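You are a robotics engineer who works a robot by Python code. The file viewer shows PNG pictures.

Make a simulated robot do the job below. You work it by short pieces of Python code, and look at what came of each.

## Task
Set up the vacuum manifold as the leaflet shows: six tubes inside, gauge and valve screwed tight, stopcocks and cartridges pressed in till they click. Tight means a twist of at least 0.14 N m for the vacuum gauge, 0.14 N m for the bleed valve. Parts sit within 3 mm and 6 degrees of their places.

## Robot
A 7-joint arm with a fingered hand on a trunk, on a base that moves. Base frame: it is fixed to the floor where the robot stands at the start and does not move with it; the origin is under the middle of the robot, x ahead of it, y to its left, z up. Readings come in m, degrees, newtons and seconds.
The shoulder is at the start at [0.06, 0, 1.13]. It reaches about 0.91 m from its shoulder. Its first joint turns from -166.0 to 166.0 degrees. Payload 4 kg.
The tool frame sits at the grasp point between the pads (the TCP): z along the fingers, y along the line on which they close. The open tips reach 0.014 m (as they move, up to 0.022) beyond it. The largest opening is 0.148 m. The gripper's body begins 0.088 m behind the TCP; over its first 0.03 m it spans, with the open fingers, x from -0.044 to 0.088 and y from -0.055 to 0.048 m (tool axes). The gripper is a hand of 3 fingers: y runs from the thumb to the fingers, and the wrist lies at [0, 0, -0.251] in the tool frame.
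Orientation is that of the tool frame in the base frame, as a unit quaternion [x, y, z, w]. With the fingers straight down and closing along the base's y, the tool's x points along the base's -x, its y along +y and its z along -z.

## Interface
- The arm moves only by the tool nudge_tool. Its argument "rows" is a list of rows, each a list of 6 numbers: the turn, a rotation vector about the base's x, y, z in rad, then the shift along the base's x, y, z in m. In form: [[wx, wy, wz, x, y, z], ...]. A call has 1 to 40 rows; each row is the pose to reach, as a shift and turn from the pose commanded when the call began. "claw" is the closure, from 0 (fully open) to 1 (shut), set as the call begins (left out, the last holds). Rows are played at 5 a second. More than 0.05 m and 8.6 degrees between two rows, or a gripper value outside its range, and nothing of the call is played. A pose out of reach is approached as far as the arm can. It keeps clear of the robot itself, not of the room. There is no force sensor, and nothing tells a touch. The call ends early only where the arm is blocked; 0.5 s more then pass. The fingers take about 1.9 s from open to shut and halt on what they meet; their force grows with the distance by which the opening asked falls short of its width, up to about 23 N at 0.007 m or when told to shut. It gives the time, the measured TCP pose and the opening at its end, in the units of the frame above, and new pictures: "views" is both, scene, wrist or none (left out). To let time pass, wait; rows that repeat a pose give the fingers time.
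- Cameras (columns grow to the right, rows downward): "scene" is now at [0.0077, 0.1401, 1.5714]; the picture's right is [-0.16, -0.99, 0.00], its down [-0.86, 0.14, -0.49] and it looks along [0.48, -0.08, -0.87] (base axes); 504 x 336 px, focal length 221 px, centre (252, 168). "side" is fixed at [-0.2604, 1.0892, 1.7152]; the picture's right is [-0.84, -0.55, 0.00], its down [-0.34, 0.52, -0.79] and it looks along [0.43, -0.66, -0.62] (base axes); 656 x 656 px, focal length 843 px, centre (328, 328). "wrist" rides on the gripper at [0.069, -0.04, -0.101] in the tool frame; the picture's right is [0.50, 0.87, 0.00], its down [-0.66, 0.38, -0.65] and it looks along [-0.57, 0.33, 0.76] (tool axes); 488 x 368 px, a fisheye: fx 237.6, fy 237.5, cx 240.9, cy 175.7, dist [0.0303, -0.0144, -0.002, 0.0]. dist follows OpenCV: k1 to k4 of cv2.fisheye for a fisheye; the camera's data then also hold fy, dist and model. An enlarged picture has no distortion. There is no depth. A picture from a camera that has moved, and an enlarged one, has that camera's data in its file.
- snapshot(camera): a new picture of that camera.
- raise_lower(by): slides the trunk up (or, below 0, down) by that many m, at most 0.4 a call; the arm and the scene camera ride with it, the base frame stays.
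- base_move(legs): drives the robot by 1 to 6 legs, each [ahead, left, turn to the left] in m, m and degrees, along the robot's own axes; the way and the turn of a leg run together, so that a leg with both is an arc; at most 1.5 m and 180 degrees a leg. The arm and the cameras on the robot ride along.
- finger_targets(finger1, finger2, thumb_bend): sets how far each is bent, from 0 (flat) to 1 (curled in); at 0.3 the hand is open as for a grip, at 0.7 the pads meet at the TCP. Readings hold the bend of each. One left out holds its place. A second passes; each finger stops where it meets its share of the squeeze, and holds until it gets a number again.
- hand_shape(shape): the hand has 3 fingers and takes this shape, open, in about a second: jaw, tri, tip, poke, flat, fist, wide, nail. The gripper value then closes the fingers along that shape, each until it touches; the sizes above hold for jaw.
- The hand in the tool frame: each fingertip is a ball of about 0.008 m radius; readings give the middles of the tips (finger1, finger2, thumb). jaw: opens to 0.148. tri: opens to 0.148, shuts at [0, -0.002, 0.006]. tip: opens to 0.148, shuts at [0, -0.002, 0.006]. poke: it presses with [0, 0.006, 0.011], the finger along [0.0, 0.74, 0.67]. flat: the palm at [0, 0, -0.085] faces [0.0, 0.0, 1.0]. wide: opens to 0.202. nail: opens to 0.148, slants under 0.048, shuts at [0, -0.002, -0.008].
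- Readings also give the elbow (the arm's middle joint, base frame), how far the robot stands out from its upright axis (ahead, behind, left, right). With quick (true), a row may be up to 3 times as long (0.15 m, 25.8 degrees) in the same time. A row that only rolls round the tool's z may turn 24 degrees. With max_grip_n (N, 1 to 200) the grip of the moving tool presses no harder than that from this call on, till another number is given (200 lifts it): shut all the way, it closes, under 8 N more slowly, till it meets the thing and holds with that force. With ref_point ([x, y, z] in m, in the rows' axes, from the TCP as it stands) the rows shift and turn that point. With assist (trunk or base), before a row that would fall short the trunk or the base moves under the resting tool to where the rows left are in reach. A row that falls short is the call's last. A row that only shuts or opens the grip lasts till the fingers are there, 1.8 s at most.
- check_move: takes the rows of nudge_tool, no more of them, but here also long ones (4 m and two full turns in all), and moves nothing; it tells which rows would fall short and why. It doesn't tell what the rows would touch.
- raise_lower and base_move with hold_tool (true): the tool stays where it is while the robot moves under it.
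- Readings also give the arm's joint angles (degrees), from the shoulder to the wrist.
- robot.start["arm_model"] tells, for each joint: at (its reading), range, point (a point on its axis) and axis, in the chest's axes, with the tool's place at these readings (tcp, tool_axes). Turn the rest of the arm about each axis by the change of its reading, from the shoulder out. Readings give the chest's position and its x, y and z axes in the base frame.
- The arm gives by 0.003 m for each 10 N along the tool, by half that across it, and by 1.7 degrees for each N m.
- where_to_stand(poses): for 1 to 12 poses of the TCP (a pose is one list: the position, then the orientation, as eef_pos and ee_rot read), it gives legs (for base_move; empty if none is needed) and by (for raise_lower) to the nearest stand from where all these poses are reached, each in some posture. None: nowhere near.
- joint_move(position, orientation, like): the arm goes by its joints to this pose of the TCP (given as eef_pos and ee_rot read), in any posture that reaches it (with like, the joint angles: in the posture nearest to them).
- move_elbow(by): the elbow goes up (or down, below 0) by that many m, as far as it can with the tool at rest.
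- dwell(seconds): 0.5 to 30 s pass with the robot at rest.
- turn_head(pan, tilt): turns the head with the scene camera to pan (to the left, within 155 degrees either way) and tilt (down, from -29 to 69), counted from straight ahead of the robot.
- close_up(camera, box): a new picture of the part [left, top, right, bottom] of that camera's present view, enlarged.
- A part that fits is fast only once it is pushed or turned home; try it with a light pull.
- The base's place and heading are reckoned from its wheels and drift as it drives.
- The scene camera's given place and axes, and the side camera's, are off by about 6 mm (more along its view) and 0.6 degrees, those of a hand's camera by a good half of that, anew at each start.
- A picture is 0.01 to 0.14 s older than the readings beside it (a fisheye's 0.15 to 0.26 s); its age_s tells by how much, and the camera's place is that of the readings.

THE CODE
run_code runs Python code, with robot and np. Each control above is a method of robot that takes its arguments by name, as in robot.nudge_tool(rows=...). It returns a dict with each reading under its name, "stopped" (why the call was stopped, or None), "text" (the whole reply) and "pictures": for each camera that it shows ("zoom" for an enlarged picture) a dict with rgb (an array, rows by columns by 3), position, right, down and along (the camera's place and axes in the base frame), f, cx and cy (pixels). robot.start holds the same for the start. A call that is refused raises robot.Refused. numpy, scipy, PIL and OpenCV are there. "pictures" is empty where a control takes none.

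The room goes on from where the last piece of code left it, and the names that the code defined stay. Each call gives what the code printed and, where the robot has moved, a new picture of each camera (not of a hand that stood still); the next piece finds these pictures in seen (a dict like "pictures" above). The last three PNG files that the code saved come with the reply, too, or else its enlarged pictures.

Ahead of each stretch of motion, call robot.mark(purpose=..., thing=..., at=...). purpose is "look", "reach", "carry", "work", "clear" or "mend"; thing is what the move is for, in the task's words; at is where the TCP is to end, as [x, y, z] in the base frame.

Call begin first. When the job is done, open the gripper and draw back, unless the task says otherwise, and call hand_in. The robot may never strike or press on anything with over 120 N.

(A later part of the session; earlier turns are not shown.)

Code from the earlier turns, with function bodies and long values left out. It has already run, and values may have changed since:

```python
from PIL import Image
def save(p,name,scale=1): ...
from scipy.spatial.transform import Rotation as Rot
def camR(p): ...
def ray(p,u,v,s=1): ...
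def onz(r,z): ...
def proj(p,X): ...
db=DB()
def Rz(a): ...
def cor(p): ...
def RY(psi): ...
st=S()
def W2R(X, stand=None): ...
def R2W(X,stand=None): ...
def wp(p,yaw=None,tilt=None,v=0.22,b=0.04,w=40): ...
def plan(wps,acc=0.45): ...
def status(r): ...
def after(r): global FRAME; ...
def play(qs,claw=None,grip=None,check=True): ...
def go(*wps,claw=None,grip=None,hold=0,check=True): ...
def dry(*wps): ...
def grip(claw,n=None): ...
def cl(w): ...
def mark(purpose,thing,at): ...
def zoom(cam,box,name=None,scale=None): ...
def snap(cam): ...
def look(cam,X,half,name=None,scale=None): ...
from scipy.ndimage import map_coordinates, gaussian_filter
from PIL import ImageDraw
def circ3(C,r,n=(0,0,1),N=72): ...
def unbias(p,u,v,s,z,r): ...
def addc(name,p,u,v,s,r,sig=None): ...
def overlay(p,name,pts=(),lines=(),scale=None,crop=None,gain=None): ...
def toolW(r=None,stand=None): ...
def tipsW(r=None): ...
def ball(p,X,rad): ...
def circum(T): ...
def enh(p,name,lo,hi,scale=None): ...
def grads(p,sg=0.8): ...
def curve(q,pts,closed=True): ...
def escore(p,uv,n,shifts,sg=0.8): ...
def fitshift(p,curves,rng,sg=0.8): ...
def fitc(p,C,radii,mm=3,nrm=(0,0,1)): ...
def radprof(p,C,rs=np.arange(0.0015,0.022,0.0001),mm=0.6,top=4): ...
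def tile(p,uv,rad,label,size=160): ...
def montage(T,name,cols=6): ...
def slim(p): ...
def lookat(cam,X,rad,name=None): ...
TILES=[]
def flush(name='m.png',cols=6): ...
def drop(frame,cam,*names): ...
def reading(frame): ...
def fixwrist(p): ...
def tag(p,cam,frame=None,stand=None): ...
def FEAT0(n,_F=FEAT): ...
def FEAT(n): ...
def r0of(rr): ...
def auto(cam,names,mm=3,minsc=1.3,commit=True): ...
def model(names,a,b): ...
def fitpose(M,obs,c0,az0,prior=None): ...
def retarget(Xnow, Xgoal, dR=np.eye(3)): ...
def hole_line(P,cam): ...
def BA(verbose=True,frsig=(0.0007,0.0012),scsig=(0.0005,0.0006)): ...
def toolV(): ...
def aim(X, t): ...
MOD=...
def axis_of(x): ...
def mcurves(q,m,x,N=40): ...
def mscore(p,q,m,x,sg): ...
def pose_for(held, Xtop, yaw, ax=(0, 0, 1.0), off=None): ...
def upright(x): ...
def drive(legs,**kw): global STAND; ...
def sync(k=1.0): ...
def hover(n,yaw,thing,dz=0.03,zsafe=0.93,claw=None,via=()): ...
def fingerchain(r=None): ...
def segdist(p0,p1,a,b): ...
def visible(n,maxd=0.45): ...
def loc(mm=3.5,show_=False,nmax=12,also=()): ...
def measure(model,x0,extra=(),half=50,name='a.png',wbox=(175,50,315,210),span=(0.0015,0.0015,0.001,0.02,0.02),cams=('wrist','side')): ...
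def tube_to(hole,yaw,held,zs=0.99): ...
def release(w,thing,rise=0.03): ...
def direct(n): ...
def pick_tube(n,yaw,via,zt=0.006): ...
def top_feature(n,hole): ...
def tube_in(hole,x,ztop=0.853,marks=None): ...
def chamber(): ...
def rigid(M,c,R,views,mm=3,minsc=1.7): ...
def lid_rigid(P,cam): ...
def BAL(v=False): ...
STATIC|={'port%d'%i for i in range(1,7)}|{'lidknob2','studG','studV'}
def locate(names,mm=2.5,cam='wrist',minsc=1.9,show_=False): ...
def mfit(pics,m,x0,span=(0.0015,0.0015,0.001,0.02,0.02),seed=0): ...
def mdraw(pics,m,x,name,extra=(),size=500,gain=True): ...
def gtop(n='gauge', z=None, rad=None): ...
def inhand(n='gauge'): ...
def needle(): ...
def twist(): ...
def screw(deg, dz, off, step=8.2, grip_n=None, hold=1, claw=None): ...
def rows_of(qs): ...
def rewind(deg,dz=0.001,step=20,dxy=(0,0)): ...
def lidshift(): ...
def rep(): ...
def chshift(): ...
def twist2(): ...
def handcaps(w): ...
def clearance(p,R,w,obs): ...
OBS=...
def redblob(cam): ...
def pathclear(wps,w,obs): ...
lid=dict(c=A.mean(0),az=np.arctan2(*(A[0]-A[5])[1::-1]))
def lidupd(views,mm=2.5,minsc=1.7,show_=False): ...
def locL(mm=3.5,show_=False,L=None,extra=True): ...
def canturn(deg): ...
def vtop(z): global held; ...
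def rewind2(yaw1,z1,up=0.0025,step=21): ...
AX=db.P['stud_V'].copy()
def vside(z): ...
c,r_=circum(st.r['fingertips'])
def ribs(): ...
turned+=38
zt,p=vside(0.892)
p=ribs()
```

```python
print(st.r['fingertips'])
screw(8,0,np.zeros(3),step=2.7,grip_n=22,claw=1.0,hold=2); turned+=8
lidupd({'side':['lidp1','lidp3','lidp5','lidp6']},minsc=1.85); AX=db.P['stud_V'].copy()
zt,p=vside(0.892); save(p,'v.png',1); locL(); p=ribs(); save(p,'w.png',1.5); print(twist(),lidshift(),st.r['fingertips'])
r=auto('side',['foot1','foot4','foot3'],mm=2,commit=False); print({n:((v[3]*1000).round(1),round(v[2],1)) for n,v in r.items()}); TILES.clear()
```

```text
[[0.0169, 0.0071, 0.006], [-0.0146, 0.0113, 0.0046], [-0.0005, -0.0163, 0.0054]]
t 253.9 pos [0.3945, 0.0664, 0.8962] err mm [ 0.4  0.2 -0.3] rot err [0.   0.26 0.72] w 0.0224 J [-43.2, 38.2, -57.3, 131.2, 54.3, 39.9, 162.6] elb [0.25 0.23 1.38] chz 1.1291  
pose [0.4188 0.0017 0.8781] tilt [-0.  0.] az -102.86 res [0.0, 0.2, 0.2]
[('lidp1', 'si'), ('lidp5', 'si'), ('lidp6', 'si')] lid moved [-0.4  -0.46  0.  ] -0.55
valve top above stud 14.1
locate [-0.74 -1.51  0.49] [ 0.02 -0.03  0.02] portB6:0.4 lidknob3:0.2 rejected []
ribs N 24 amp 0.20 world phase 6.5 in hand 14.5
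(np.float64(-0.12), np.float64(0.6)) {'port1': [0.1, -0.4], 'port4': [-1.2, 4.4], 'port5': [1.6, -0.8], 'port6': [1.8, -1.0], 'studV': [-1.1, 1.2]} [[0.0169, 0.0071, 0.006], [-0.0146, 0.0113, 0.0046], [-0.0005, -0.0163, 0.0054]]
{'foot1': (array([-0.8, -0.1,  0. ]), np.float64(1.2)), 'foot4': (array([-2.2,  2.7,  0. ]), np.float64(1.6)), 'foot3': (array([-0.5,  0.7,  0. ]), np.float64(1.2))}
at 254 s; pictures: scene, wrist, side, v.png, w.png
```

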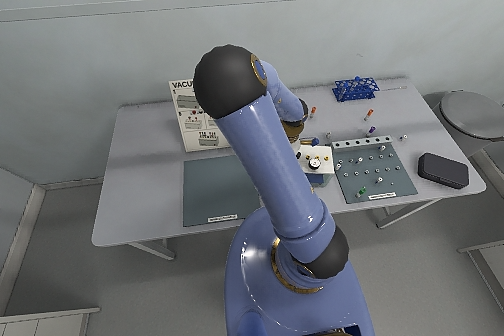

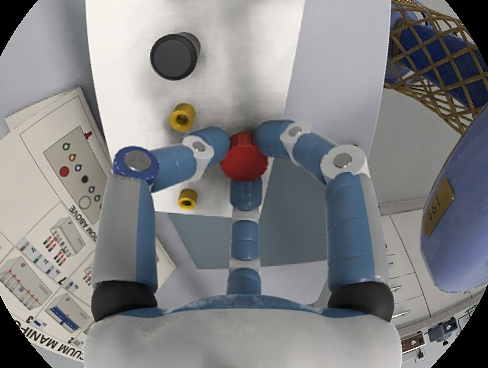

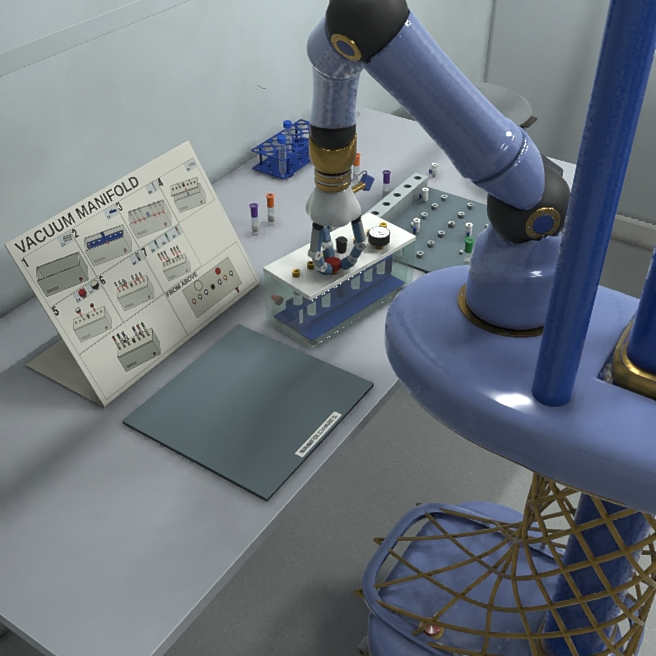

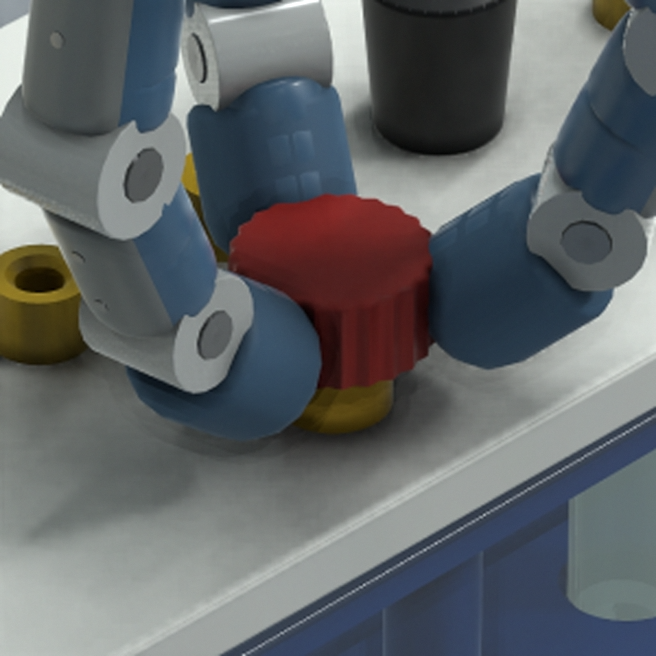

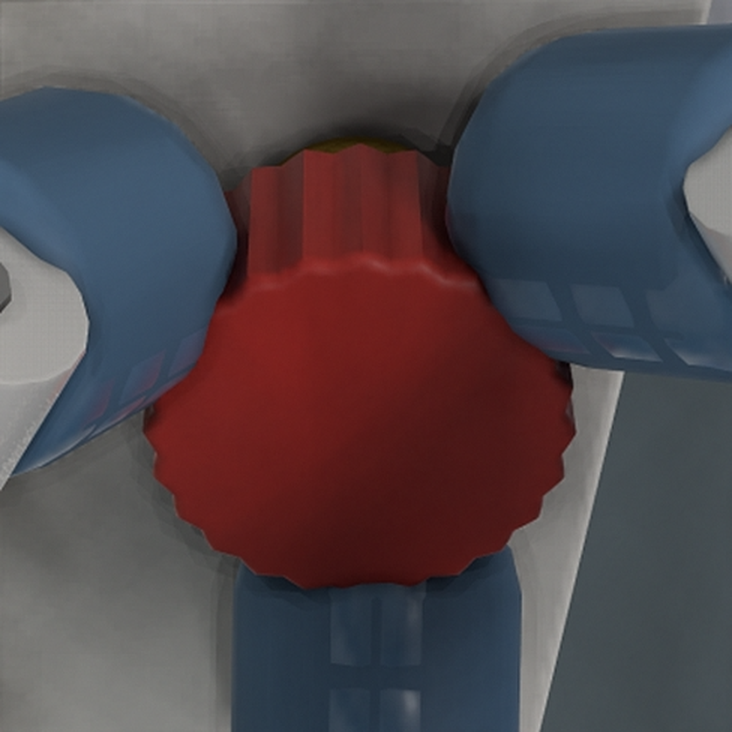

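```python
T=[]
def crop(p,X,rad,size=320,label=''):
    q=cor(p); c=proj(q,np.array(X))[0]; r=q['f']*rad/((np.array(X)-q['position'])@q['along']); im=Image.fromarray(p['rgb']).transform((size,size),Image.EXTENT,(c[0]-r,c[1]-r,c[0]+r,c[1]+r),Image.BICUBIC); ImageDraw.Draw(im).text((4,4),label,fill=(255,255,0)); return im
SP={}
for cam in ('side','scene'):
    for i in range(1,7):
        X=db.P['sc%d'%i]-[0,0,0.017]; p=look(cam,X,20 if cam=='side' else 42); SP[cam,i]=p; T.append(crop(p,X,0.024,260,'%s sc%d'%(cam,i)))
montage(T,'m.png',6)
p=look('side',[0.71,0.2,0.90],24,'l.png')
for i in range(1,7): print(i,db.P['sc%d'%i])
```

```text
1 [ 0.5752 -0.2056  0.7804]
2 [ 0.5037 -0.5394  0.7804]
3 [ 0.46   -0.4093  0.7883]
4 [ 0.4142 -0.2849  0.7883]
5 [ 0.4003 -0.186   0.7883]
6 [ 0.3148 -0.3278  0.7883]
at 254 s; pictures: m.png, l.png
```

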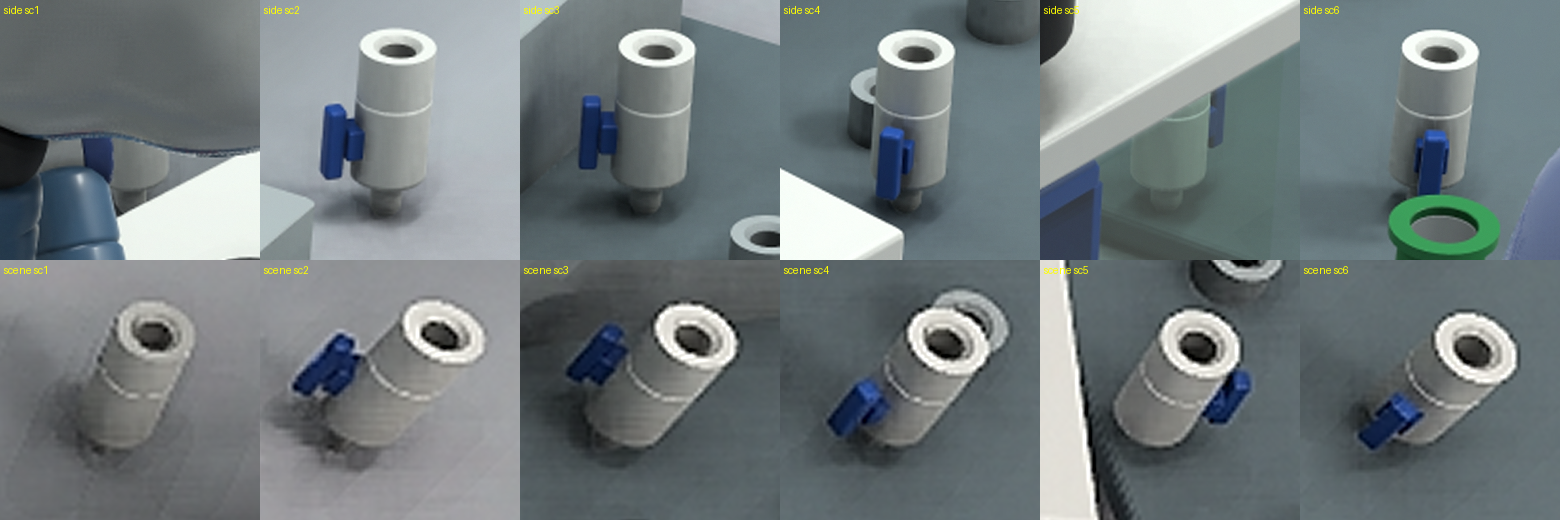

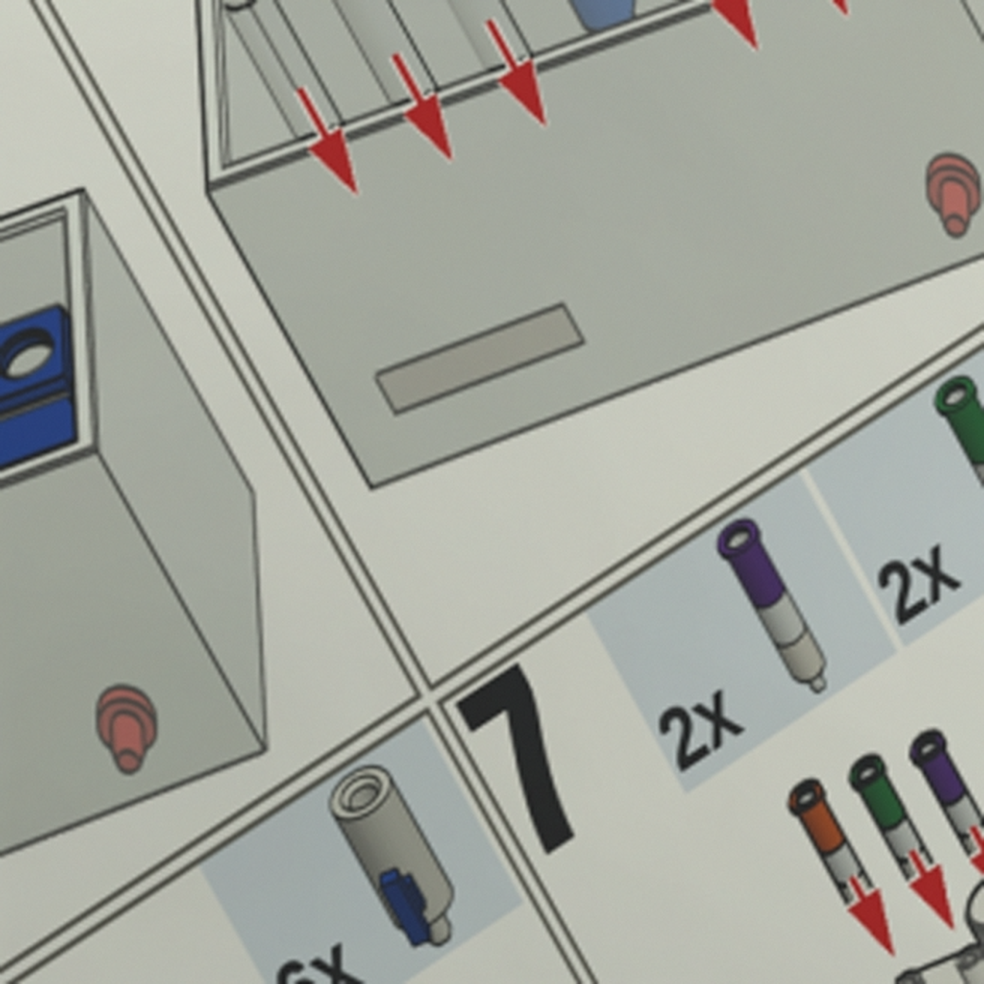

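```python
import cv2
def bluemask(p):
    a=p['rgb'].astype(float); return np.clip(((a[...,2]-a[...,0])/(a.sum(-1)+30)-0.10)/0.14,0,1)
HB=np.array([7,10,2.5,17,23, 10,13,1.8,12.5,27.5])  # stem r0,r1,halfwidth,z0,z1 ; lever the same (mm)
def sframe(a,az):
    e=np.array([np.cos(np.radians(az)),np.sin(np.radians(az)),0]); e=e-a*(e@a); e/=np.linalg.norm(e); return np.c_[e,np.cross(a,e),a]
def hrender(q,top,F,uv,hb=None):
    hb=(HB if hb is None else hb)/1000; o=F.T@(q['position']-top); d=np.c_[(uv[:,0]-q['cx'])/q['f'],(uv[:,1]-q['cy'])/q['f'],np.ones(len(uv))]@camR(q).T@F; d/=np.linalg.norm(d,axis=1)[:,None]
    A=(d[:,:2]**2).sum(1); B=d[:,:2]@o[:2]; Cc=o[:2]@o[:2]-0.007**2; D=B*B-A*Cc; s=np.sqrt(np.maximum(D,0)); t0=(-B-s)/A; t1=(-B+s)/A; za=(0-o[2])/d[:,2]; zb=(-0.026-o[2])/d[:,2]
    t0=np.maximum(t0,np.minimum(za,zb)); t1=np.minimum(t1,np.maximum(za,zb)); tb=np.where((D>0)&(t0<t1),t0,9); out=np.zeros(len(uv),bool)
    for k in (0,5):
        lo=np.array([hb[k]-(0.002 if k==0 else 0),-hb[k+2],-hb[k+4]]); hi=np.array([hb[k+1],hb[k+2],-hb[k+3]]); a=(lo-o)/d; b=(hi-o)/d; n=np.minimum(a,b).max(1); f=np.maximum(a,b).min(1); out|=(n<f)&(n<tb)
    return out
def hgrid(p,top,N=110,rad=0.02):
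    q=cor(p); X=top-[0,0,0.019]; c=proj(q,X)[0]; r=q['f']*rad/((X-q['position'])@q['along']); g=np.linspace(-r,r,N); uv=np.stack(np.meshgrid(c[0]+g,c[1]+g),-1).reshape(-1,2)
    return q,uv,map_coordinates(bluemask(p),[uv[:,1]-.5,uv[:,0]-.5],order=1)
for i in range(1,7):
    for cam in ('side','scene'):
        pass
use=[('side',2),('side',3),('side',4),('scene',2),('scene',3),('scene',4),('scene',5),('scene',6),('side',6)]
G={}
for cam,i in use:
    p=SP[cam,i]; top=db.P['sc%d'%i]; uv,sc=fitc(p,top,FEAT('sc1'),2); t2=onz(ray(cor(p),*uv),top[2]); G[cam,i]=(t2,)+hgrid(p,t2)
Z=np.array([0,0,1.])
def hcost(k,az,hb=None):
    t,q,uv,m=G[k]; return np.abs(hrender(q,t,sframe(Z,az),uv,hb)-m).sum()
AZ={}
for i in range(2,7):
    A=np.arange(0,360,3.); c=[sum(hcost(k,a) for k in use if k[1]==i) for a in A]; AZ[i]=A[int(np.argmin(c))]
print(AZ)
hb=HB.astype(float).copy()
for it in range(4):
    for j in (1,2,3,4,5,6,7,8,9):
        v=hb[j]+np.linspace(-1.5,1.5,13)/(1+it); c=[]
        for t in v:
            h=hb.copy(); h[j]=t
            if j==5: h[1]=t
            if j==1: h[5]=t
            c.append(sum(hcost(k,AZ[k[1]],h) for k in use[:-1]))
        hb[j]=v[int(np.argmin(c))]
        if j in(1,5): hb[1]=hb[5]=hb[j]
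    for i in AZ:
        A=AZ[i]+np.linspace(-6,6,25)/(1+it); AZ[i]=A[int(np.argmin([sum(hcost(k,a,hb) for k in use if k[1]==i) for a in A]))]
print(hb.round(2),AZ)
for k in use: A=AZ[k[1]]+np.arange(-15,15,.5); print(k,A[int(np.argmin([hcost(k,a,hb) for a in A]))].round(1),end='; ')
T=[]
for k in use:
    t,q,uv,m=G[k]; r=hrender(q,t,sframe(Z,AZ[k[1]]),uv,hb); T.append(Image.fromarray((np.stack([r,m,m],-1).reshape(110,110,3)*255).astype(np.uint8)).resize((220,220)))
montage(T,'m.png',5)
MOD['sc']=dict(circ=[(0.007,0,1),(0.0044,0,1),(0.003,0.0013,0.7),(0.007,0.011,0.7),(0.007,0.026,1),(0.002,0.034,0.3)],sil=[(0.007,0.001,0.025,2),(0.0028,0.029,0.033,0.5)],L=0.034,sat=4.0)
st.dzw=0; mdraw([SP['side',2],SP['side',3],SP['scene',3]],MOD['sc'],np.r_[G['side',3][0],0,0],'a.png')
```

```text
{2: np.float64(33.0), 3: np.float64(18.0), 4: np.float64(99.0), 5: np.float64(261.0), 6: np.float64(117.0)}
[ 7.    9.46  2.88 15.29 20.96  9.46 12.67  1.74 11.67 24.98] {2: np.float64(45.5), 3: np.float64(28.875), 4: np.float64(98.58333333333333), 5: np.float64(256.5833333333333), 6: np.float64(117.08333333333333)}
('side', 2) 46.0; ('side', 3) 29.9; ('side', 4) 98.6; ('scene', 2) 45.5; ('scene', 3) 28.9; ('scene', 4) 98.6; ('scene', 5) 256.6; ('scene', 6) 116.6; ('side', 6) 117.1;
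at 254 s; pictures: m.png, a.png
```

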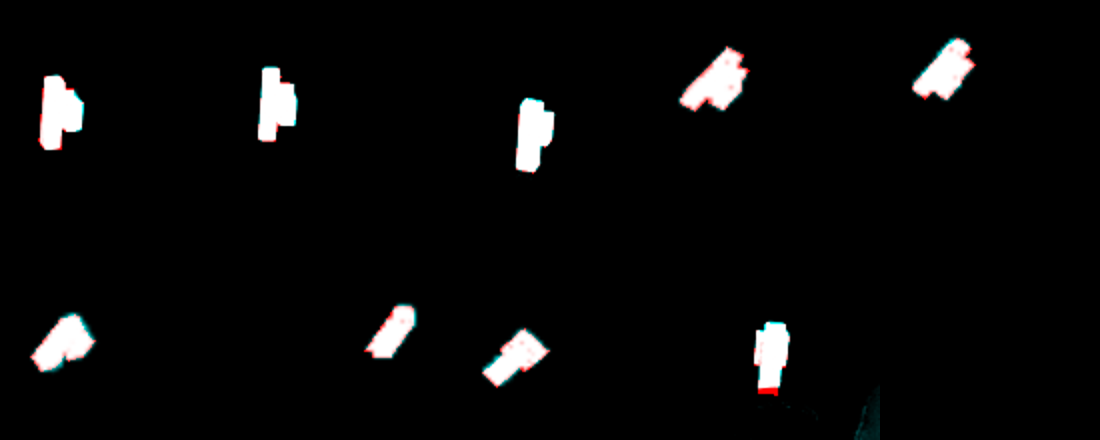

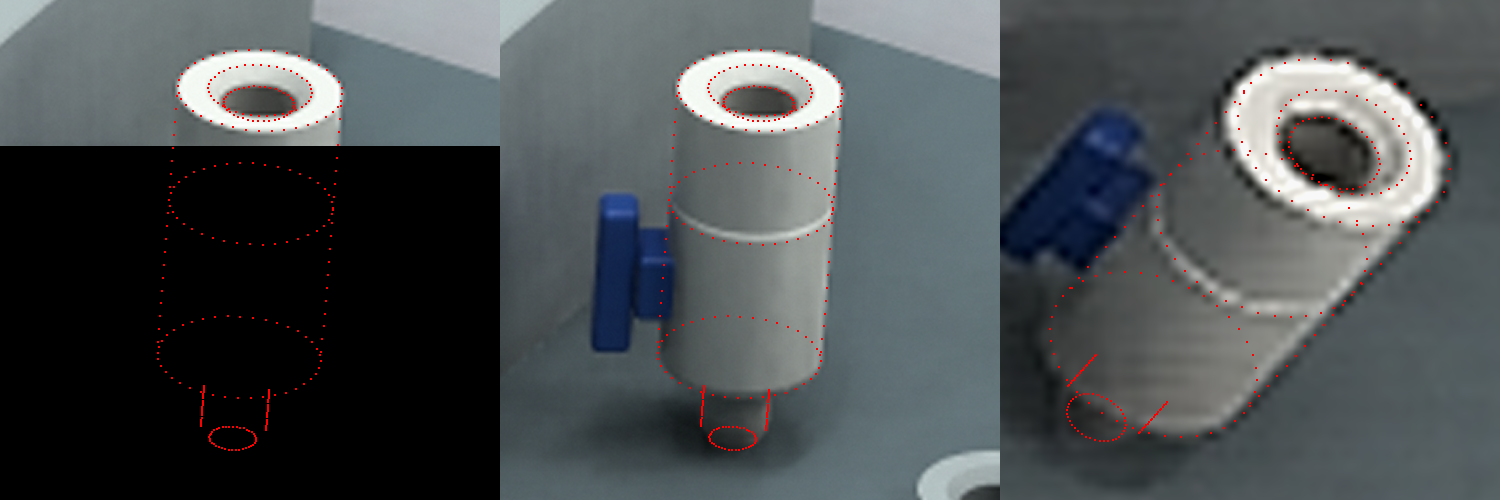

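```python
HB=hb.copy(); MOD['sc']=dict(circ=[(0.007,0,1),(0.0044,0,1),(0.003,0.0013,0.7),(0.007,0.0103,0.7),(0.0068,0.0256,1),(0.002,0.034,0.3)],sil=[(0.007,0.001,0.025,2),(0.0027,0.029,0.033,0.5)],L=0.034,sat=4.0)
HAZ=lid['az']*180/np.pi+90; print(HAZ)
def lidobs(scs=(),carts=(),skip=None):
    O={'knob':(db.P['lidknob3'],0.0107),'gauge':(np.r_[db.P['stud_G'][:2],0.9004],0.02),'valve':(np.r_[db.P['stud_V'][:2],0.892],0.014)}
    for i in range(1,7):
        if i==skip: continue
        P=db.P['portB%d'%i]; O['p%d'%i]=(P+[0,0,0.026 if i in scs else 0],0.007)
        if i in carts: O['c%d'%i]=(P+[0,0,0.026+0.062],0.0097)
    return O
def handleobs(top,az):
    e=np.array([np.cos(np.radians(az)),np.sin(np.radians(az)),0]); return {'lever':(top+e*0.011-[0,0,0.0117],0.0022),'stem':(top+e*0.008-[0,0,0.0153],0.003)}
for zt in (0.004,0.006,0.008):
    print('zt',zt,'own handle (closed w=.008):',[(d,round(clearance([0,0,zt],RY(-210+d),0.008,handleobs(np.zeros(3),0))[0]*1000,1)) for d in range(0,61,10)])
for zt in (0.005,0.007):
  print('zt',zt)
  for i in range(1,7):
    P=db.P['portB%d'%i]+[0,0,0.026+zt]
    for sc_,nm in (((),'alone'),(range(1,7),'all  ')):
        print(i,nm,' '.join('%d:%.0f%s'%(d,c[0]*1000,c[1][0]) for d in range(-60,60,10) for c in [clearance(P,RY(HAZ-210+d),0.018,lidobs(sc_,skip=i))]))
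```

```text
-12.862964253230345
zt 0.004 own handle (closed w=.008): [(0, np.float64(1.3)), (10, np.float64(-0.3)), (20, np.float64(-1.9)), (30, np.float64(-3.3)), (40, np.float64(-4.4)), (50, np.float64(-4.9)), (60, np.float64(-5.0))]
zt 0.006 own handle (closed w=.008): [(0, np.float64(2.3)), (10, np.float64(0.8)), (20, np.float64(-0.6)), (30, np.float64(-1.7)), (40, np.float64(-2.6)), (50, np.float64(-3.0)), (60, np.float64(-3.0))]
zt 0.008 own handle (closed w=.008): [(0, np.float64(3.5)), (10, np.float64(2.2)), (20, np.float64(1.0)), (30, np.float64(0.0)), (40, np.float64(-0.7)), (50, np.float64(-1.0)), (60, np.float64(-1.0))]
zt 0.005
1 alone -60:8g -50:8g -40:9g -30:12g -20:15g -10:17p 0:15p 10:14p 20:13p 30:13p 40:12g 50:10g
1 all   -60:1p -50:6p -40:9g -30:12g -20:10p -10:6p 0:1p 10:-3p 20:-7p 30:-8p 40:-7p 50:-3p
2 alone -60:-3g -50:-6g -40:-8g -30:-9g -20:-9g -10:-8g 0:-6g 10:-3g 20:1g 30:5g 40:5g 50:1g
2 all   -60:-3g -50:-6g -40:-8g -30:-9g -20:-9g -10:-8g 0:-6g 10:-3p 20:-7p 30:-8p 40:-7p 50:-3p
3 alone -60:-3g -50:1g -40:5g -30:5g -20:1g -10:-3g 0:-6g 10:-8g 20:-9g 30:-9g 40:-8g 50:-6g
3 all   -60:-3g -50:-3p -40:-7p -30:-8p -20:-7p -10:-3p 0:-6g 10:-8g 20:-9g 30:-9g 40:-8g 50:-6g
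4 alone -60:5k -50:3k -40:1k -30:1k -20:1k -10:2v 0:4v 10:6v 20:9v 30:12v 40:12k 50:8k
4 all   -60:1p -50:3k -40:1k -30:1k -20:1k -10:2v 0:1p 10:-3p 20:-7p 30:-8p 40:-7p 50:-3p
5 alone -60:6v -50:9v -40:12v -30:12v -20:9v -10:6v 0:4v 10:2v 20:1v 30:1v 40:2v 50:4v
5 all   -60:1p -50:-3p -40:-7p -30:-8p -20:-7p -10:-3p 0:1p 10:-3p 20:-7p 30:-8p 40:-7p 50:-3p
6 alone -60:15p -50:14p -40:13p -30:13p -20:13p -10:14p 0:15p 10:17p 20:19p 30:21v 40:18v 50:17p
6 all   -60:1p -50:-3p -40:-7p -30:-8p -20:-7p -10:-3p 0:1p 10:6p 20:10p 30:14p 40:10p 50:6p
zt 0.007
1 alone -60:9g -50:9g -40:10g -30:12g -20:16g -10:18p 0:17p 10:15p 20:15p 30:14p 40:13g 50:10g
1 all   -60:2p -50:6p -40:10g -30:12g -20:10p -10:6p 0:2p 10:-2p 20:-5p 30:-6p 40:-5p 50:-2p
2 alone -60:-2g -50:-5g -40:-6g -30:-7g -20:-7g -10:-7g 0:-5g 10:-2g 20:1g 30:5g 40:5g 50:1g
2 all   -60:-2g -50:-5g -40:-6g -30:-7g -20:-7g -10:-7g 0:-5g 10:-2p 20:-5p 30:-6p 40:-5p 50:-2p
3 alone -60:-2g -50:1g -40:5g -30:5g -20:1g -10:-2g 0:-5g 10:-7g 20:-7g 30:-7g 40:-6g 50:-5g
3 all   -60:-2g -50:-2p -40:-5p -30:-6p -20:-5p -10:-2p 0:-5g 10:-7g 20:-7g 30:-7g 40:-6g 50:-5g
4 alone -60:6k -50:4k -40:3k -30:2k -20:3k -10:4v 0:5v 10:7v 20:10v 30:13v 40:12k 50:9k
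4 all   -60:2p -50:4k -40:3k -30:2k -20:3k -10:4v 0:2p 10:-2p 20:-5p 30:-6p 40:-5p 50:-2p
5 alone -60:7v -50:10v -40:13v -30:12v -20:10v -10:7v 0:5v 10:4v 20:3v 30:3v 40:4v 50:5v
5 all   -60:2p -50:-2p -40:-5p -30:-6p -20:-5p -10:-2p 0:2p 10:-2p 20:-5p 30:-6p 40:-5p 50:-2p
6 alone -60:17p -50:15p -40:15p -30:14p -20:15p -10:15p 0:17p 10:18p 20:20p 30:22v 40:19v 50:18p
6 all   -60:2p -50:-2p -40:-5p -30:-6p -20:-5p -10:-2p 0:2p 10:6p 20:10p 30:14p 40:10p 50:6p
at 254 s; pictures: none, as the robot has not moved
```

```python
p=zoom('scene',(315,105,495,225),'c.png'); q=cor(p)
s=look('side',db.P['blk4'],60); 
bx=db.P['blk1']-db.P['blk6']; baz=np.arctan2(bx[1],bx[0]); bc=(db.P['blk1']+db.P['blk6'])/2
def rect(c,az,hl,hw,z): 
    u=np.array([np.cos(az),np.sin(az),0]); v=np.array([-u[1],u[0],0]); c=np.r_[c[:2],z]; K=[c+u*hl+v*hw,c+u*hl-v*hw,c-u*hl-v*hw,c-u*hl+v*hw]
    return np.concatenate([np.linspace(K[i],K[(i+1)%4],40) for i in range(4)])
overlay(p,'c.png',lines=[rect(bc,baz,0.138,0.018,0.7886),rect(lid['c'],lid['az'],0.1345,0.0595,0.8678)])
overlay(s,'s.png',lines=[rect(bc,baz,0.138,0.018,0.7886),rect(lid['c'],lid['az'],0.1345,0.0595,0.8678)])
```

```text
at 254 s; pictures: c.png, s.png
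```

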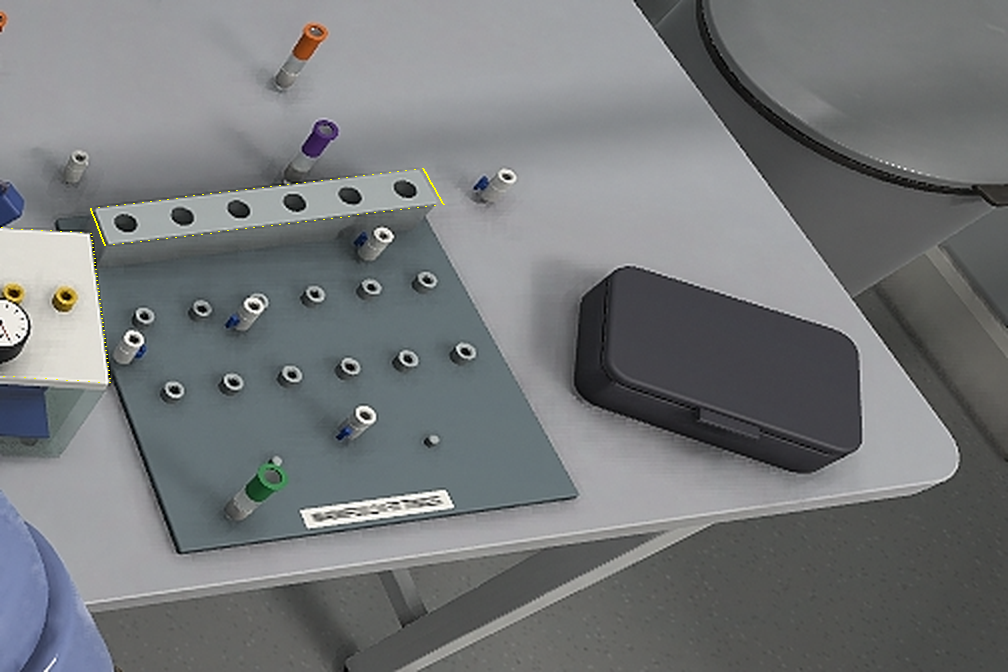

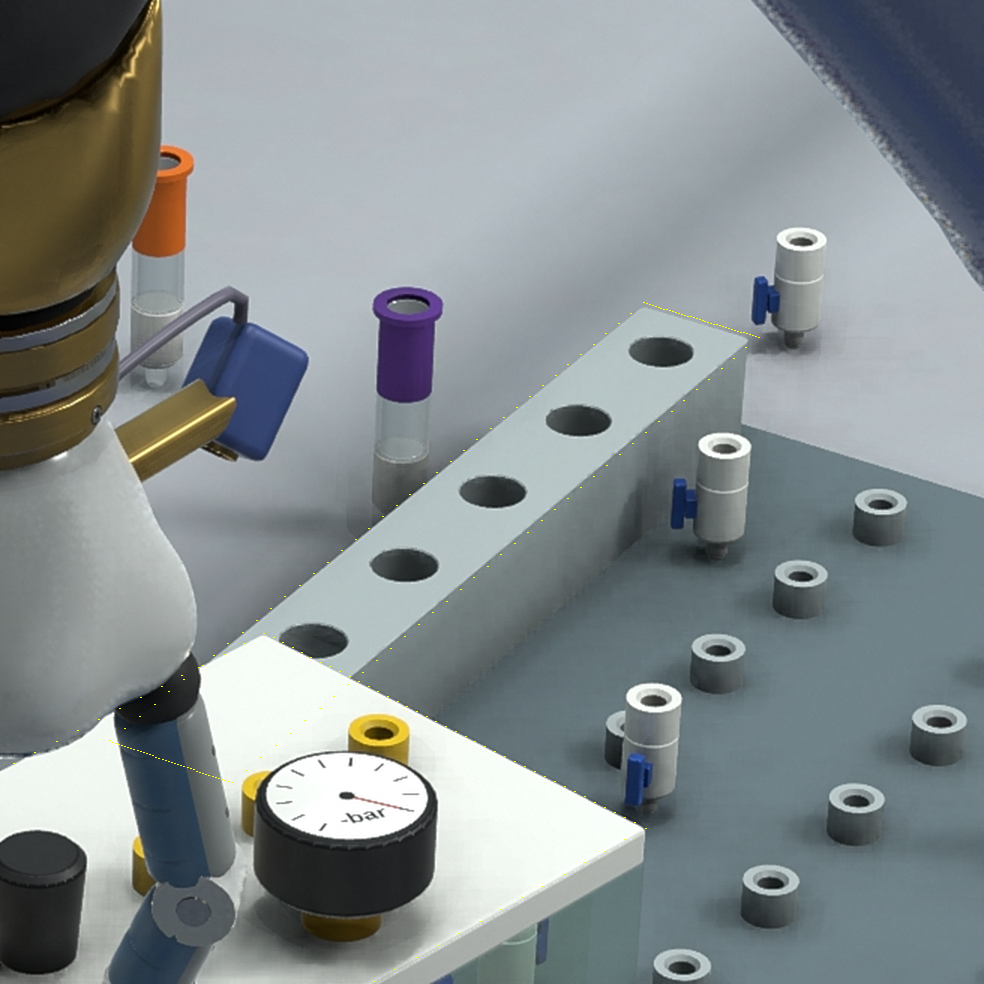

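```python
K=[onz(ray(q,u,v,2),0.792) for u,v in [(610,262),(860,325),(862,462),(598,380)]]; print(np.round(K,3))
cc=np.mean(K,0); caz=np.arctan2(*((K[1]+K[2]-K[0]-K[3])[1::-1]))
BOX={'block':(bc,baz,0.1355,0.0178,0.7888),'chamber':(lid['c'],lid['az'],0.135,0.060,0.868),'case':(cc,caz,0.095,0.055,0.80)}
_cl0=clearance
def clr(p,R,w,obs,boxes=True,extra=()):
    s=np.linspace(0,1,10)[:,None]; caps=handcaps(w)+list(extra); P=np.concatenate([a+(b-a)*s for a,b,r in caps]); rad=np.repeat([r for a,b,r in caps],10); P=np.array(p)+P@R.T; out={}
    for n,(X,r) in obs.items():
        dr=np.hypot(P[:,0]-X[0],P[:,1]-X[1])-r; dz=P[:,2]-X[2]; out[n]=(np.where((dr<0)&(dz<0),np.maximum(dr,dz),np.hypot(np.maximum(dr,0),np.maximum(dz,0)))-rad).min()
    if boxes:
        for n,(c,az,hl,hw,z) in BOX.items():
            L=(P-c)@Rz(az); d=np.c_[np.abs(L[:,0])-hl,np.abs(L[:,1])-hw,P[:,2]-z]; out[n]=(np.linalg.norm(np.maximum(d,0),axis=1)+np.minimum(d.max(1),0)-rad).min()
        out['table']=(P[:,2]-0.7463-rad).min()
    n=min(out,key=out.get); return out[n],n
OBS={k:v for k,v in OBS.items() if not k.startswith('blk')}
AZ[1]=-5.0
for i in range(1,7):
    n='sc%d'%i; O={k:v for k,v in OBS.items() if k!=n}
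    print(n,' '.join('%d:%.0f%s'%(d,c[0]*1000,c[1][:3]) for d in range(-60,60,10) for c in [clr(db.P[n]+[0,0,0.007],RY(AZ[i]-210+d),0.022,O)]))
```

```text
[[ 0.408 -0.565  0.792]
 [ 0.328 -0.718  0.792]
 [ 0.226 -0.65   0.792]
 [ 0.315 -0.503  0.792]]
sc1 -60:20tab -50:20tab -40:20tab -30:20blo -20:16blo -10:13blo 0:12blo 10:12blo 20:14blo 30:16blo 40:19blo 50:20tab
sc2 -60:20tab -50:20tab -40:20tab -30:20tab -20:20tab -10:20tab 0:20tab 10:20tab 20:20tab 30:20tab 40:20tab 50:20tab
sc3 -60:-10blo -50:-8blo -40:-6blo -30:-2blo -20:-5blo -10:-8blo 0:-10blo 10:-10blo 20:-11blo 30:-11blo 40:-11blo 50:-11blo
sc4 -60:12ka3 -50:13ka3 -40:15ka3 -30:16ka2 -20:14ka2 -10:12ka2 0:11ka2 10:11ka3 20:11ka3 30:11ka3 40:11ka3 50:11ka3
sc5 -60:16cha -50:10cha -40:4cha -30:-1cha -20:-5cha -10:-7cha 0:-8cha 10:-7cha 20:-5cha 30:-2cha 40:3cha 50:9cha
sc6 -60:26kb4 -50:26kb3 -40:24kb3 -30:24kb3 -20:25kb3 -10:26kb3 0:28tab 10:27kb4 20:25kb4 30:24kb4 40:24kb4 50:25kb4
at 254 s; pictures: none, as the robot has not moved
```

```python
mark('clear','bleed valve',st.p+[0,0,0.04]); grip(cl(0.033),200); go(wp(st.p+[0,0,0.04],v=0.12))
def handle_az(pics,tops,a=Z,az0=None,span=180,show_=None):
    Gs=[(t,)+hgrid(p,t) for p,t in zip(pics,tops)]
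    def c(az,g): return np.abs(hrender(g[1],g[0],sframe(a,az),g[2])-g[3]).sum()
    A=(0 if az0 is None else az0)+np.arange(-span,span,2.); az=A[int(np.argmin([sum(c(t,g) for g in Gs) for t in A]))]
    A=az+np.arange(-6,6.01,0.25); C=np.array([[c(t,g) for t in A] for g in Gs]); az=A[C.sum(0).argmin()]; print('handle az %.1f'%az,'each',A[C.argmin(1)].round(1))
    if show_: montage([Image.fromarray((np.stack([hrender(g[1],g[0],sframe(a,az),g[2]),g[3],g[3]],-1).reshape(110,110,3)*255).astype(np.uint8)).resize((330,330)) for g in Gs],show_,3)
    return az
X=db.P['sc1']; p=look('side',X-[0,0,0.017],20); uv,sc=fitc(p,X,FEAT('sc1'),2); t=onz(ray(cor(p),*uv),X[2]); print(sc,(t-X)*1000)
AZ[1]=handle_az([p],[t],show_='m.png'); crop(p,X-[0,0,0.017],0.024,400).save('a.png')
lidupd({'side':['lidp1','lidp3','lidp4','lidp5','lidp6'],'wrist':['lidp4','lidp5','lidp6']},minsc=1.85); AX=db.P['stud_V'].copy(); zt,p=vside(0.892); save(p,'v.png',1)
```

```text
t 255.2 pos [0.3945, 0.0664, 0.8965] err mm [0.4 0.2 0. ] rot err [0.   0.26 0.1 ] w 0.0335 J [-43.3, 38.3, -57.4, 131.1, 54.4, 40.1, 163.1] elb [0.25 0.23 1.38] chz 1.1291  
t 256.5 pos [0.3934, 0.0679, 0.9362] err mm [-0.7  1.7 -0.3] rot err [0.05 0.15 0.1 ] w 0.0338 J [-53.1, 39.0, -70.9, 130.4, 52.2, 48.8, 164.3] elb [0.22 0.26 1.38] chz 1.1289  
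1.896943305122654 [-0.1089 -0.2604  0.    ]
handle az -83.2 each [-83.2]
pose [0.4176 0.0036 0.8781] tilt [ 0. -0.] az -102.57 res [3.0, 3.4, 3.7, 0.4, 2.7]
[('lidp1', 'si'), ('lidp5', 'si'), ('lidp6', 'si'), ('lidp4', 'wr'), ('lidp6', 'wr')] lid moved [-1.13  1.86  0.02] 0.3
valve top above stud 15.08
at 256 s; pictures: scene, wrist, side, m.png, a.png, v.png
```

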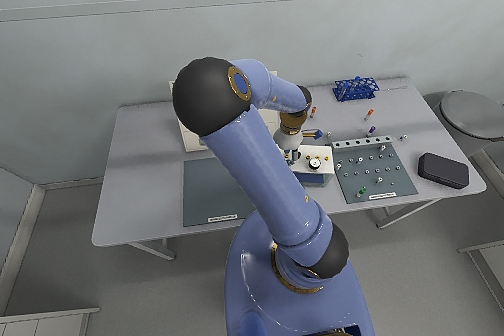

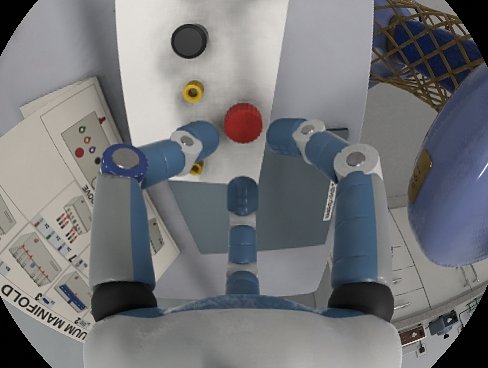

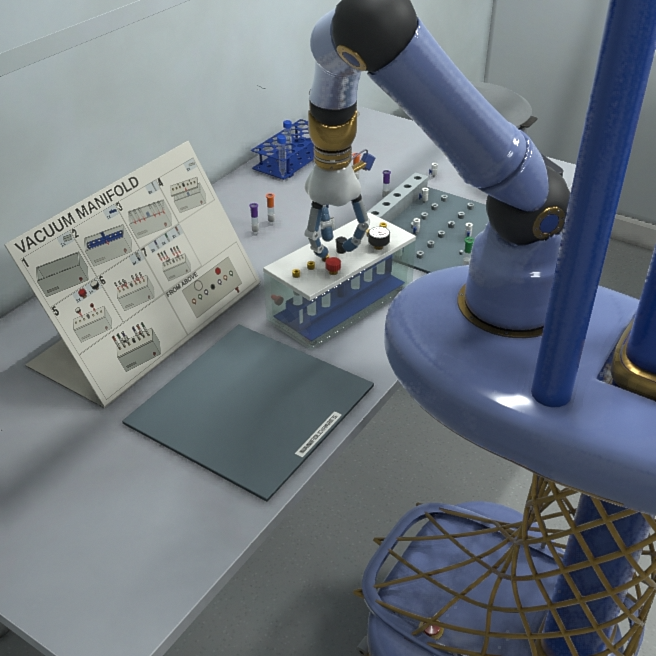

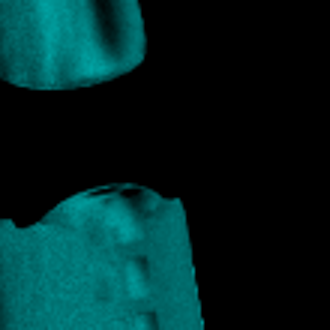

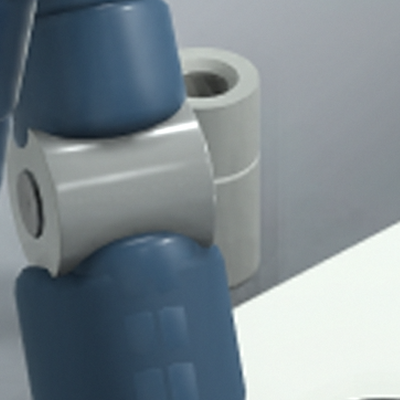

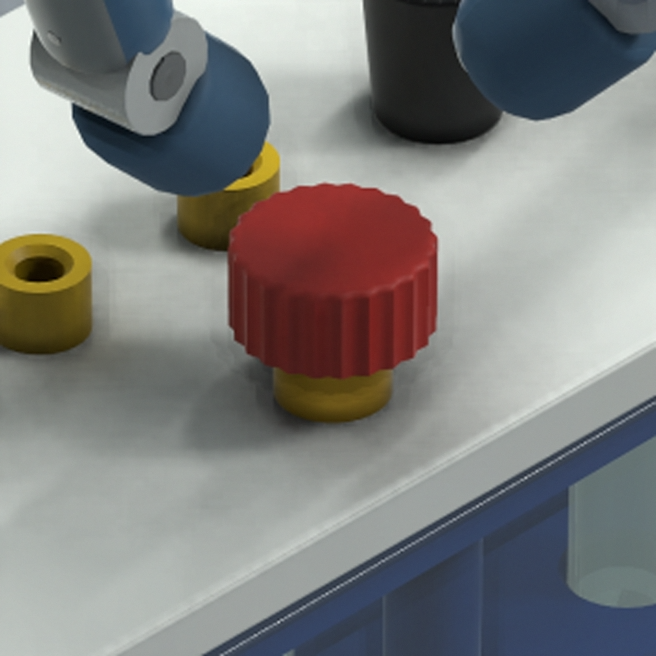

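```python
lidupd({'side':['lidp1','lidp3','lidp5','lidp6']},minsc=1.85,mm=3); AX=db.P['stud_V'].copy(); zt,p=vside(0.892)
def bluemask(p):
    a=p['rgb'].astype(float); return np.clip(((a[...,2]-a[...,1])/(a.sum(-1)+30)-0.12)/0.10,0,1)
for k in [('side',3),('side',4),('scene',3),('scene',5)]: handle_az([SP[k]],[G[k][0]])
AZ[1]=-23.0
def sc_hover(i,d,via,tilt=(0,0,0),dz=0.03,w=0.024,zsafe=0.89,k=0):
    n='sc%d'%i; X=W2R(db.P[n]); yaw=AZ[i]-210+d+360*k; mark('reach','stopcock',X+[0,0,0.007]); up=Rot.from_rotvec(tilt).apply([0,0,1.])
    go(*via,wp([X[0],X[1],zsafe],yaw,tilt,b=0.05),wp(X+[0,0,dz],v=0.12),claw=cl(w),hold=2)
    return sc_see(i)
def sc_see(i):
    n='sc%d'%i; loc(also=[n]); BA(False); X=direct(n); o,Rt=toolV(); print('in tool',(Rt.T@(X-o)*1000).round(1))
    p=lookat('wrist',X-[0,0,0.012],0.026); az=handle_az([p],[X],show_='m.png'); crop(p,X-[0,0,0.012],0.024,500).save('a.png'); return X,az
X,az=sc_hover(1,12,[wp([0.46,-0.04,0.95],-275,b=0.05)],zsafe=0.91)
```

```text
pose [0.4185 0.0021 0.8781] tilt [-0.  0.] az -102.79 res [0.5, 0.1, 0.3]
[('lidp1', 'si'), ('lidp5', 'si'), ('lidp6', 'si')] lid moved [ 0.86 -1.48 -0.02] -0.23
valve top above stud 13.95
handle az 27.8 each [27.8]
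handle az 98.5 each [98.5]
handle az 29.0 each [29.]
handle az -102.2 each [-102.2]
t 260.3 pos [0.571, -0.2067, 0.8114] err mm [-1.9  0.6  1. ] rot err [ 0.08  0.21 -0.11] w 0.0242 J [13.6, 71.6, -36.0, 61.5, 40.8, 58.7, 80.0] elb [0.37 0.   1.21] chz 1.129  
locate [-0.2  -1.01  0.12] [-0.05 -0.01  0.06] sc1:0.2 blk1:0.2 ka1:0.1 ka2:0.2 blk4:0.2 blk5:0.4 kb1:0.1 kb2:0.3 sc3:0.2 kb5:0.2 kb6:0.3 rejected []
BA rms 0.43 n 712 big: []
stand 1 [-0.6  0.4] 0.12; stand 2 [-0.3  0.6] 0.23; stand 3 [ 0.8 -2.6] 0.43; frame off [-0.2 -0.9  0.1] [-0.03 -0.01  0.05]
sc1 direct-map [-0.1  0.1  0. ] score 2.4
in tool [ 1.  -0.5 30.1]
handle az -11.0 each [-11.]
at 260 s; pictures: scene, wrist, side, m.png, a.png
```

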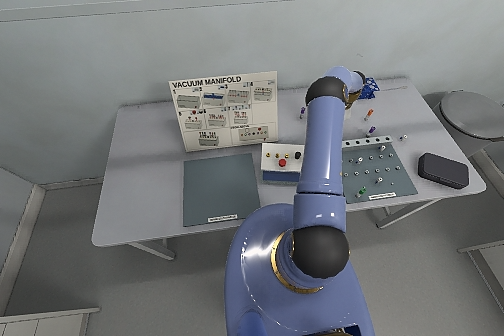

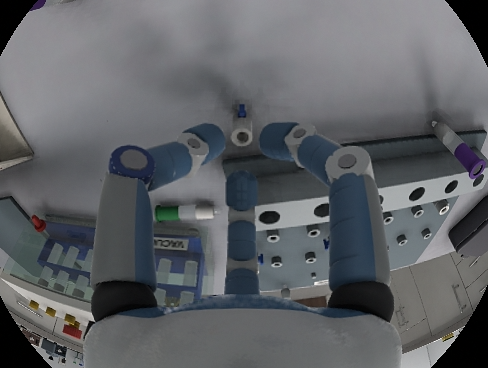

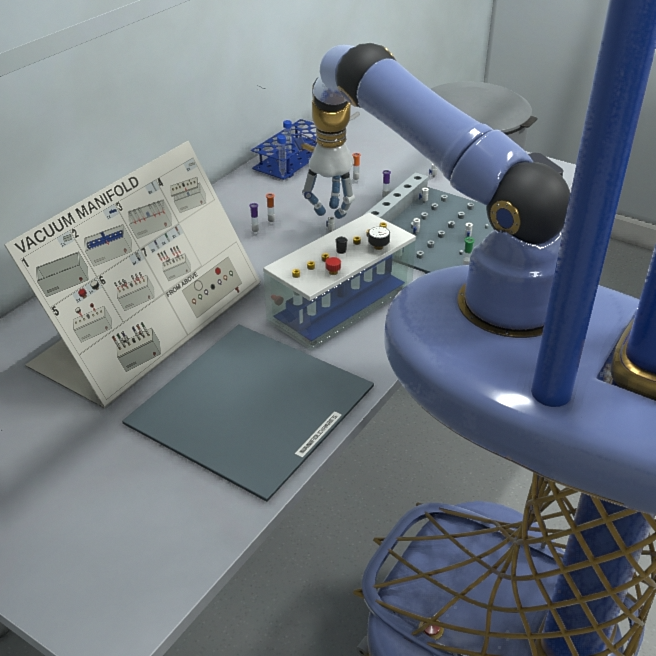

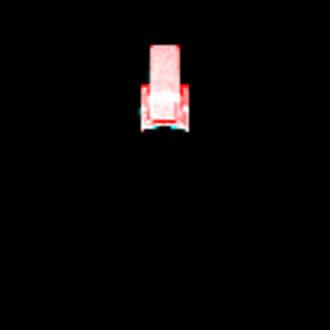

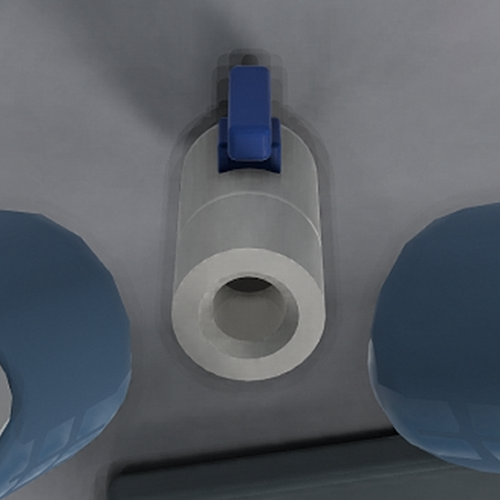

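```python
G2=[zoom('wrist',(140,185,232,240),'g.png')]
def bluemask(p):
    a=p['rgb'].astype(float); return np.clip(((a[...,2]-a[...,1])/(a.sum(-1)+30)-0.10)/0.07,0,1)
SB=(200,105,284,189)
def sc_meas(x0,extra=(),cams=('wrist','side'),span=(0.001,0.001,0.001,0.03,0.03),az0=None,hcams=('wrist',)):
    x,h=measure('sc',x0,extra,half=20,wbox=SB,span=span,cams=cams); P=[p for p in st.pics if p['cam'] in hcams]
    az=handle_az(P,[x[:3]+([0,0,st.dzw] if p['cam']=='wrist' else 0) for p in P],axis_of(x),az0,40 if az0 is not None else 180,show_='m.png'); h['daz']=az-st.yaw; print('d = %.1f'%((210-h['daz']+180)%360-180)); return x,h,az
def sc_grip(i,X,az,d,zt=0.006,n=10):
    yaw=st.yaw+((az-210+d)-st.yaw+180)%360-180 if d is not None else st.yaw
    if abs(yaw-st.yaw)<2: yaw=st.yaw
    pn=aim(X,[0,0,zt]); print('to',((pn-st.p)*1000).round(1),yaw-st.yaw); assert np.linalg.norm((pn-st.p)[:2])<0.006
    go(wp(pn+[0,0,0.015],yaw,v=0.06,b=0.005),wp(pn,v=0.05)); grip(1.0,n); STATIC.discard('sc%d'%i); OBS.pop('sc%d'%i,None); print(circum(st.r['fingertips']))
    loc(); return sc_meas(np.r_[X,0,0],az0=az,span=(0.0015,0.0015,0.0007,0.04,0.04))
x,held,az=sc_grip(1,X,az,None)
```

```text
to [  1.   -0.1 -24.1] 0.0
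t 261.4 pos [0.5723, -0.207, 0.7858] err mm [-1.6  0.4 -0.4] rot err [ 0.08  0.21 -0.11] w 0.0242 J [13.4, 75.0, -36.9, 59.9, 43.4, 57.6, 79.4] elb [ 0.38 -0.    1.19] chz 1.1294  
t 262.5 pos [0.5727, -0.2071, 0.7856] err mm [-1.2  0.3 -0.6] rot err [ 0.08  0.21 -0.11] w 0.0108 J [13.4, 75.0, -36.8, 59.8, 43.4, 57.7, 79.5] elb [ 0.38 -0.    1.19] chz 1.1294  
(array([ 0.0026, -0.0002]), np.float64(0.012462124457431735))
locate [-0.12  0.26 -0.74] [-0.03  0.03  0.02] blk1:0.1 ka1:0.3 blk4:0.0 ka4:0.1 blk5:0.2 kb1:0.3 kb2:0.1 sc3:0.3 kb5:0.2 kb6:0.0 rejected []
fit -6.16 top [ 0.5772 -0.2066  0.781 ] tilt [ 2.52 -0.77] dz wrist -0.3 others -6.15/0.2 -5.53/0.1 -5.15/2.8
in hand [2.  0.  5.3] [ 2.2 -1.1]
handle az -7.0 each [-7.]
d = -4.0
at 262 s; pictures: scene, wrist, side, g.png, a.png, m.png
```

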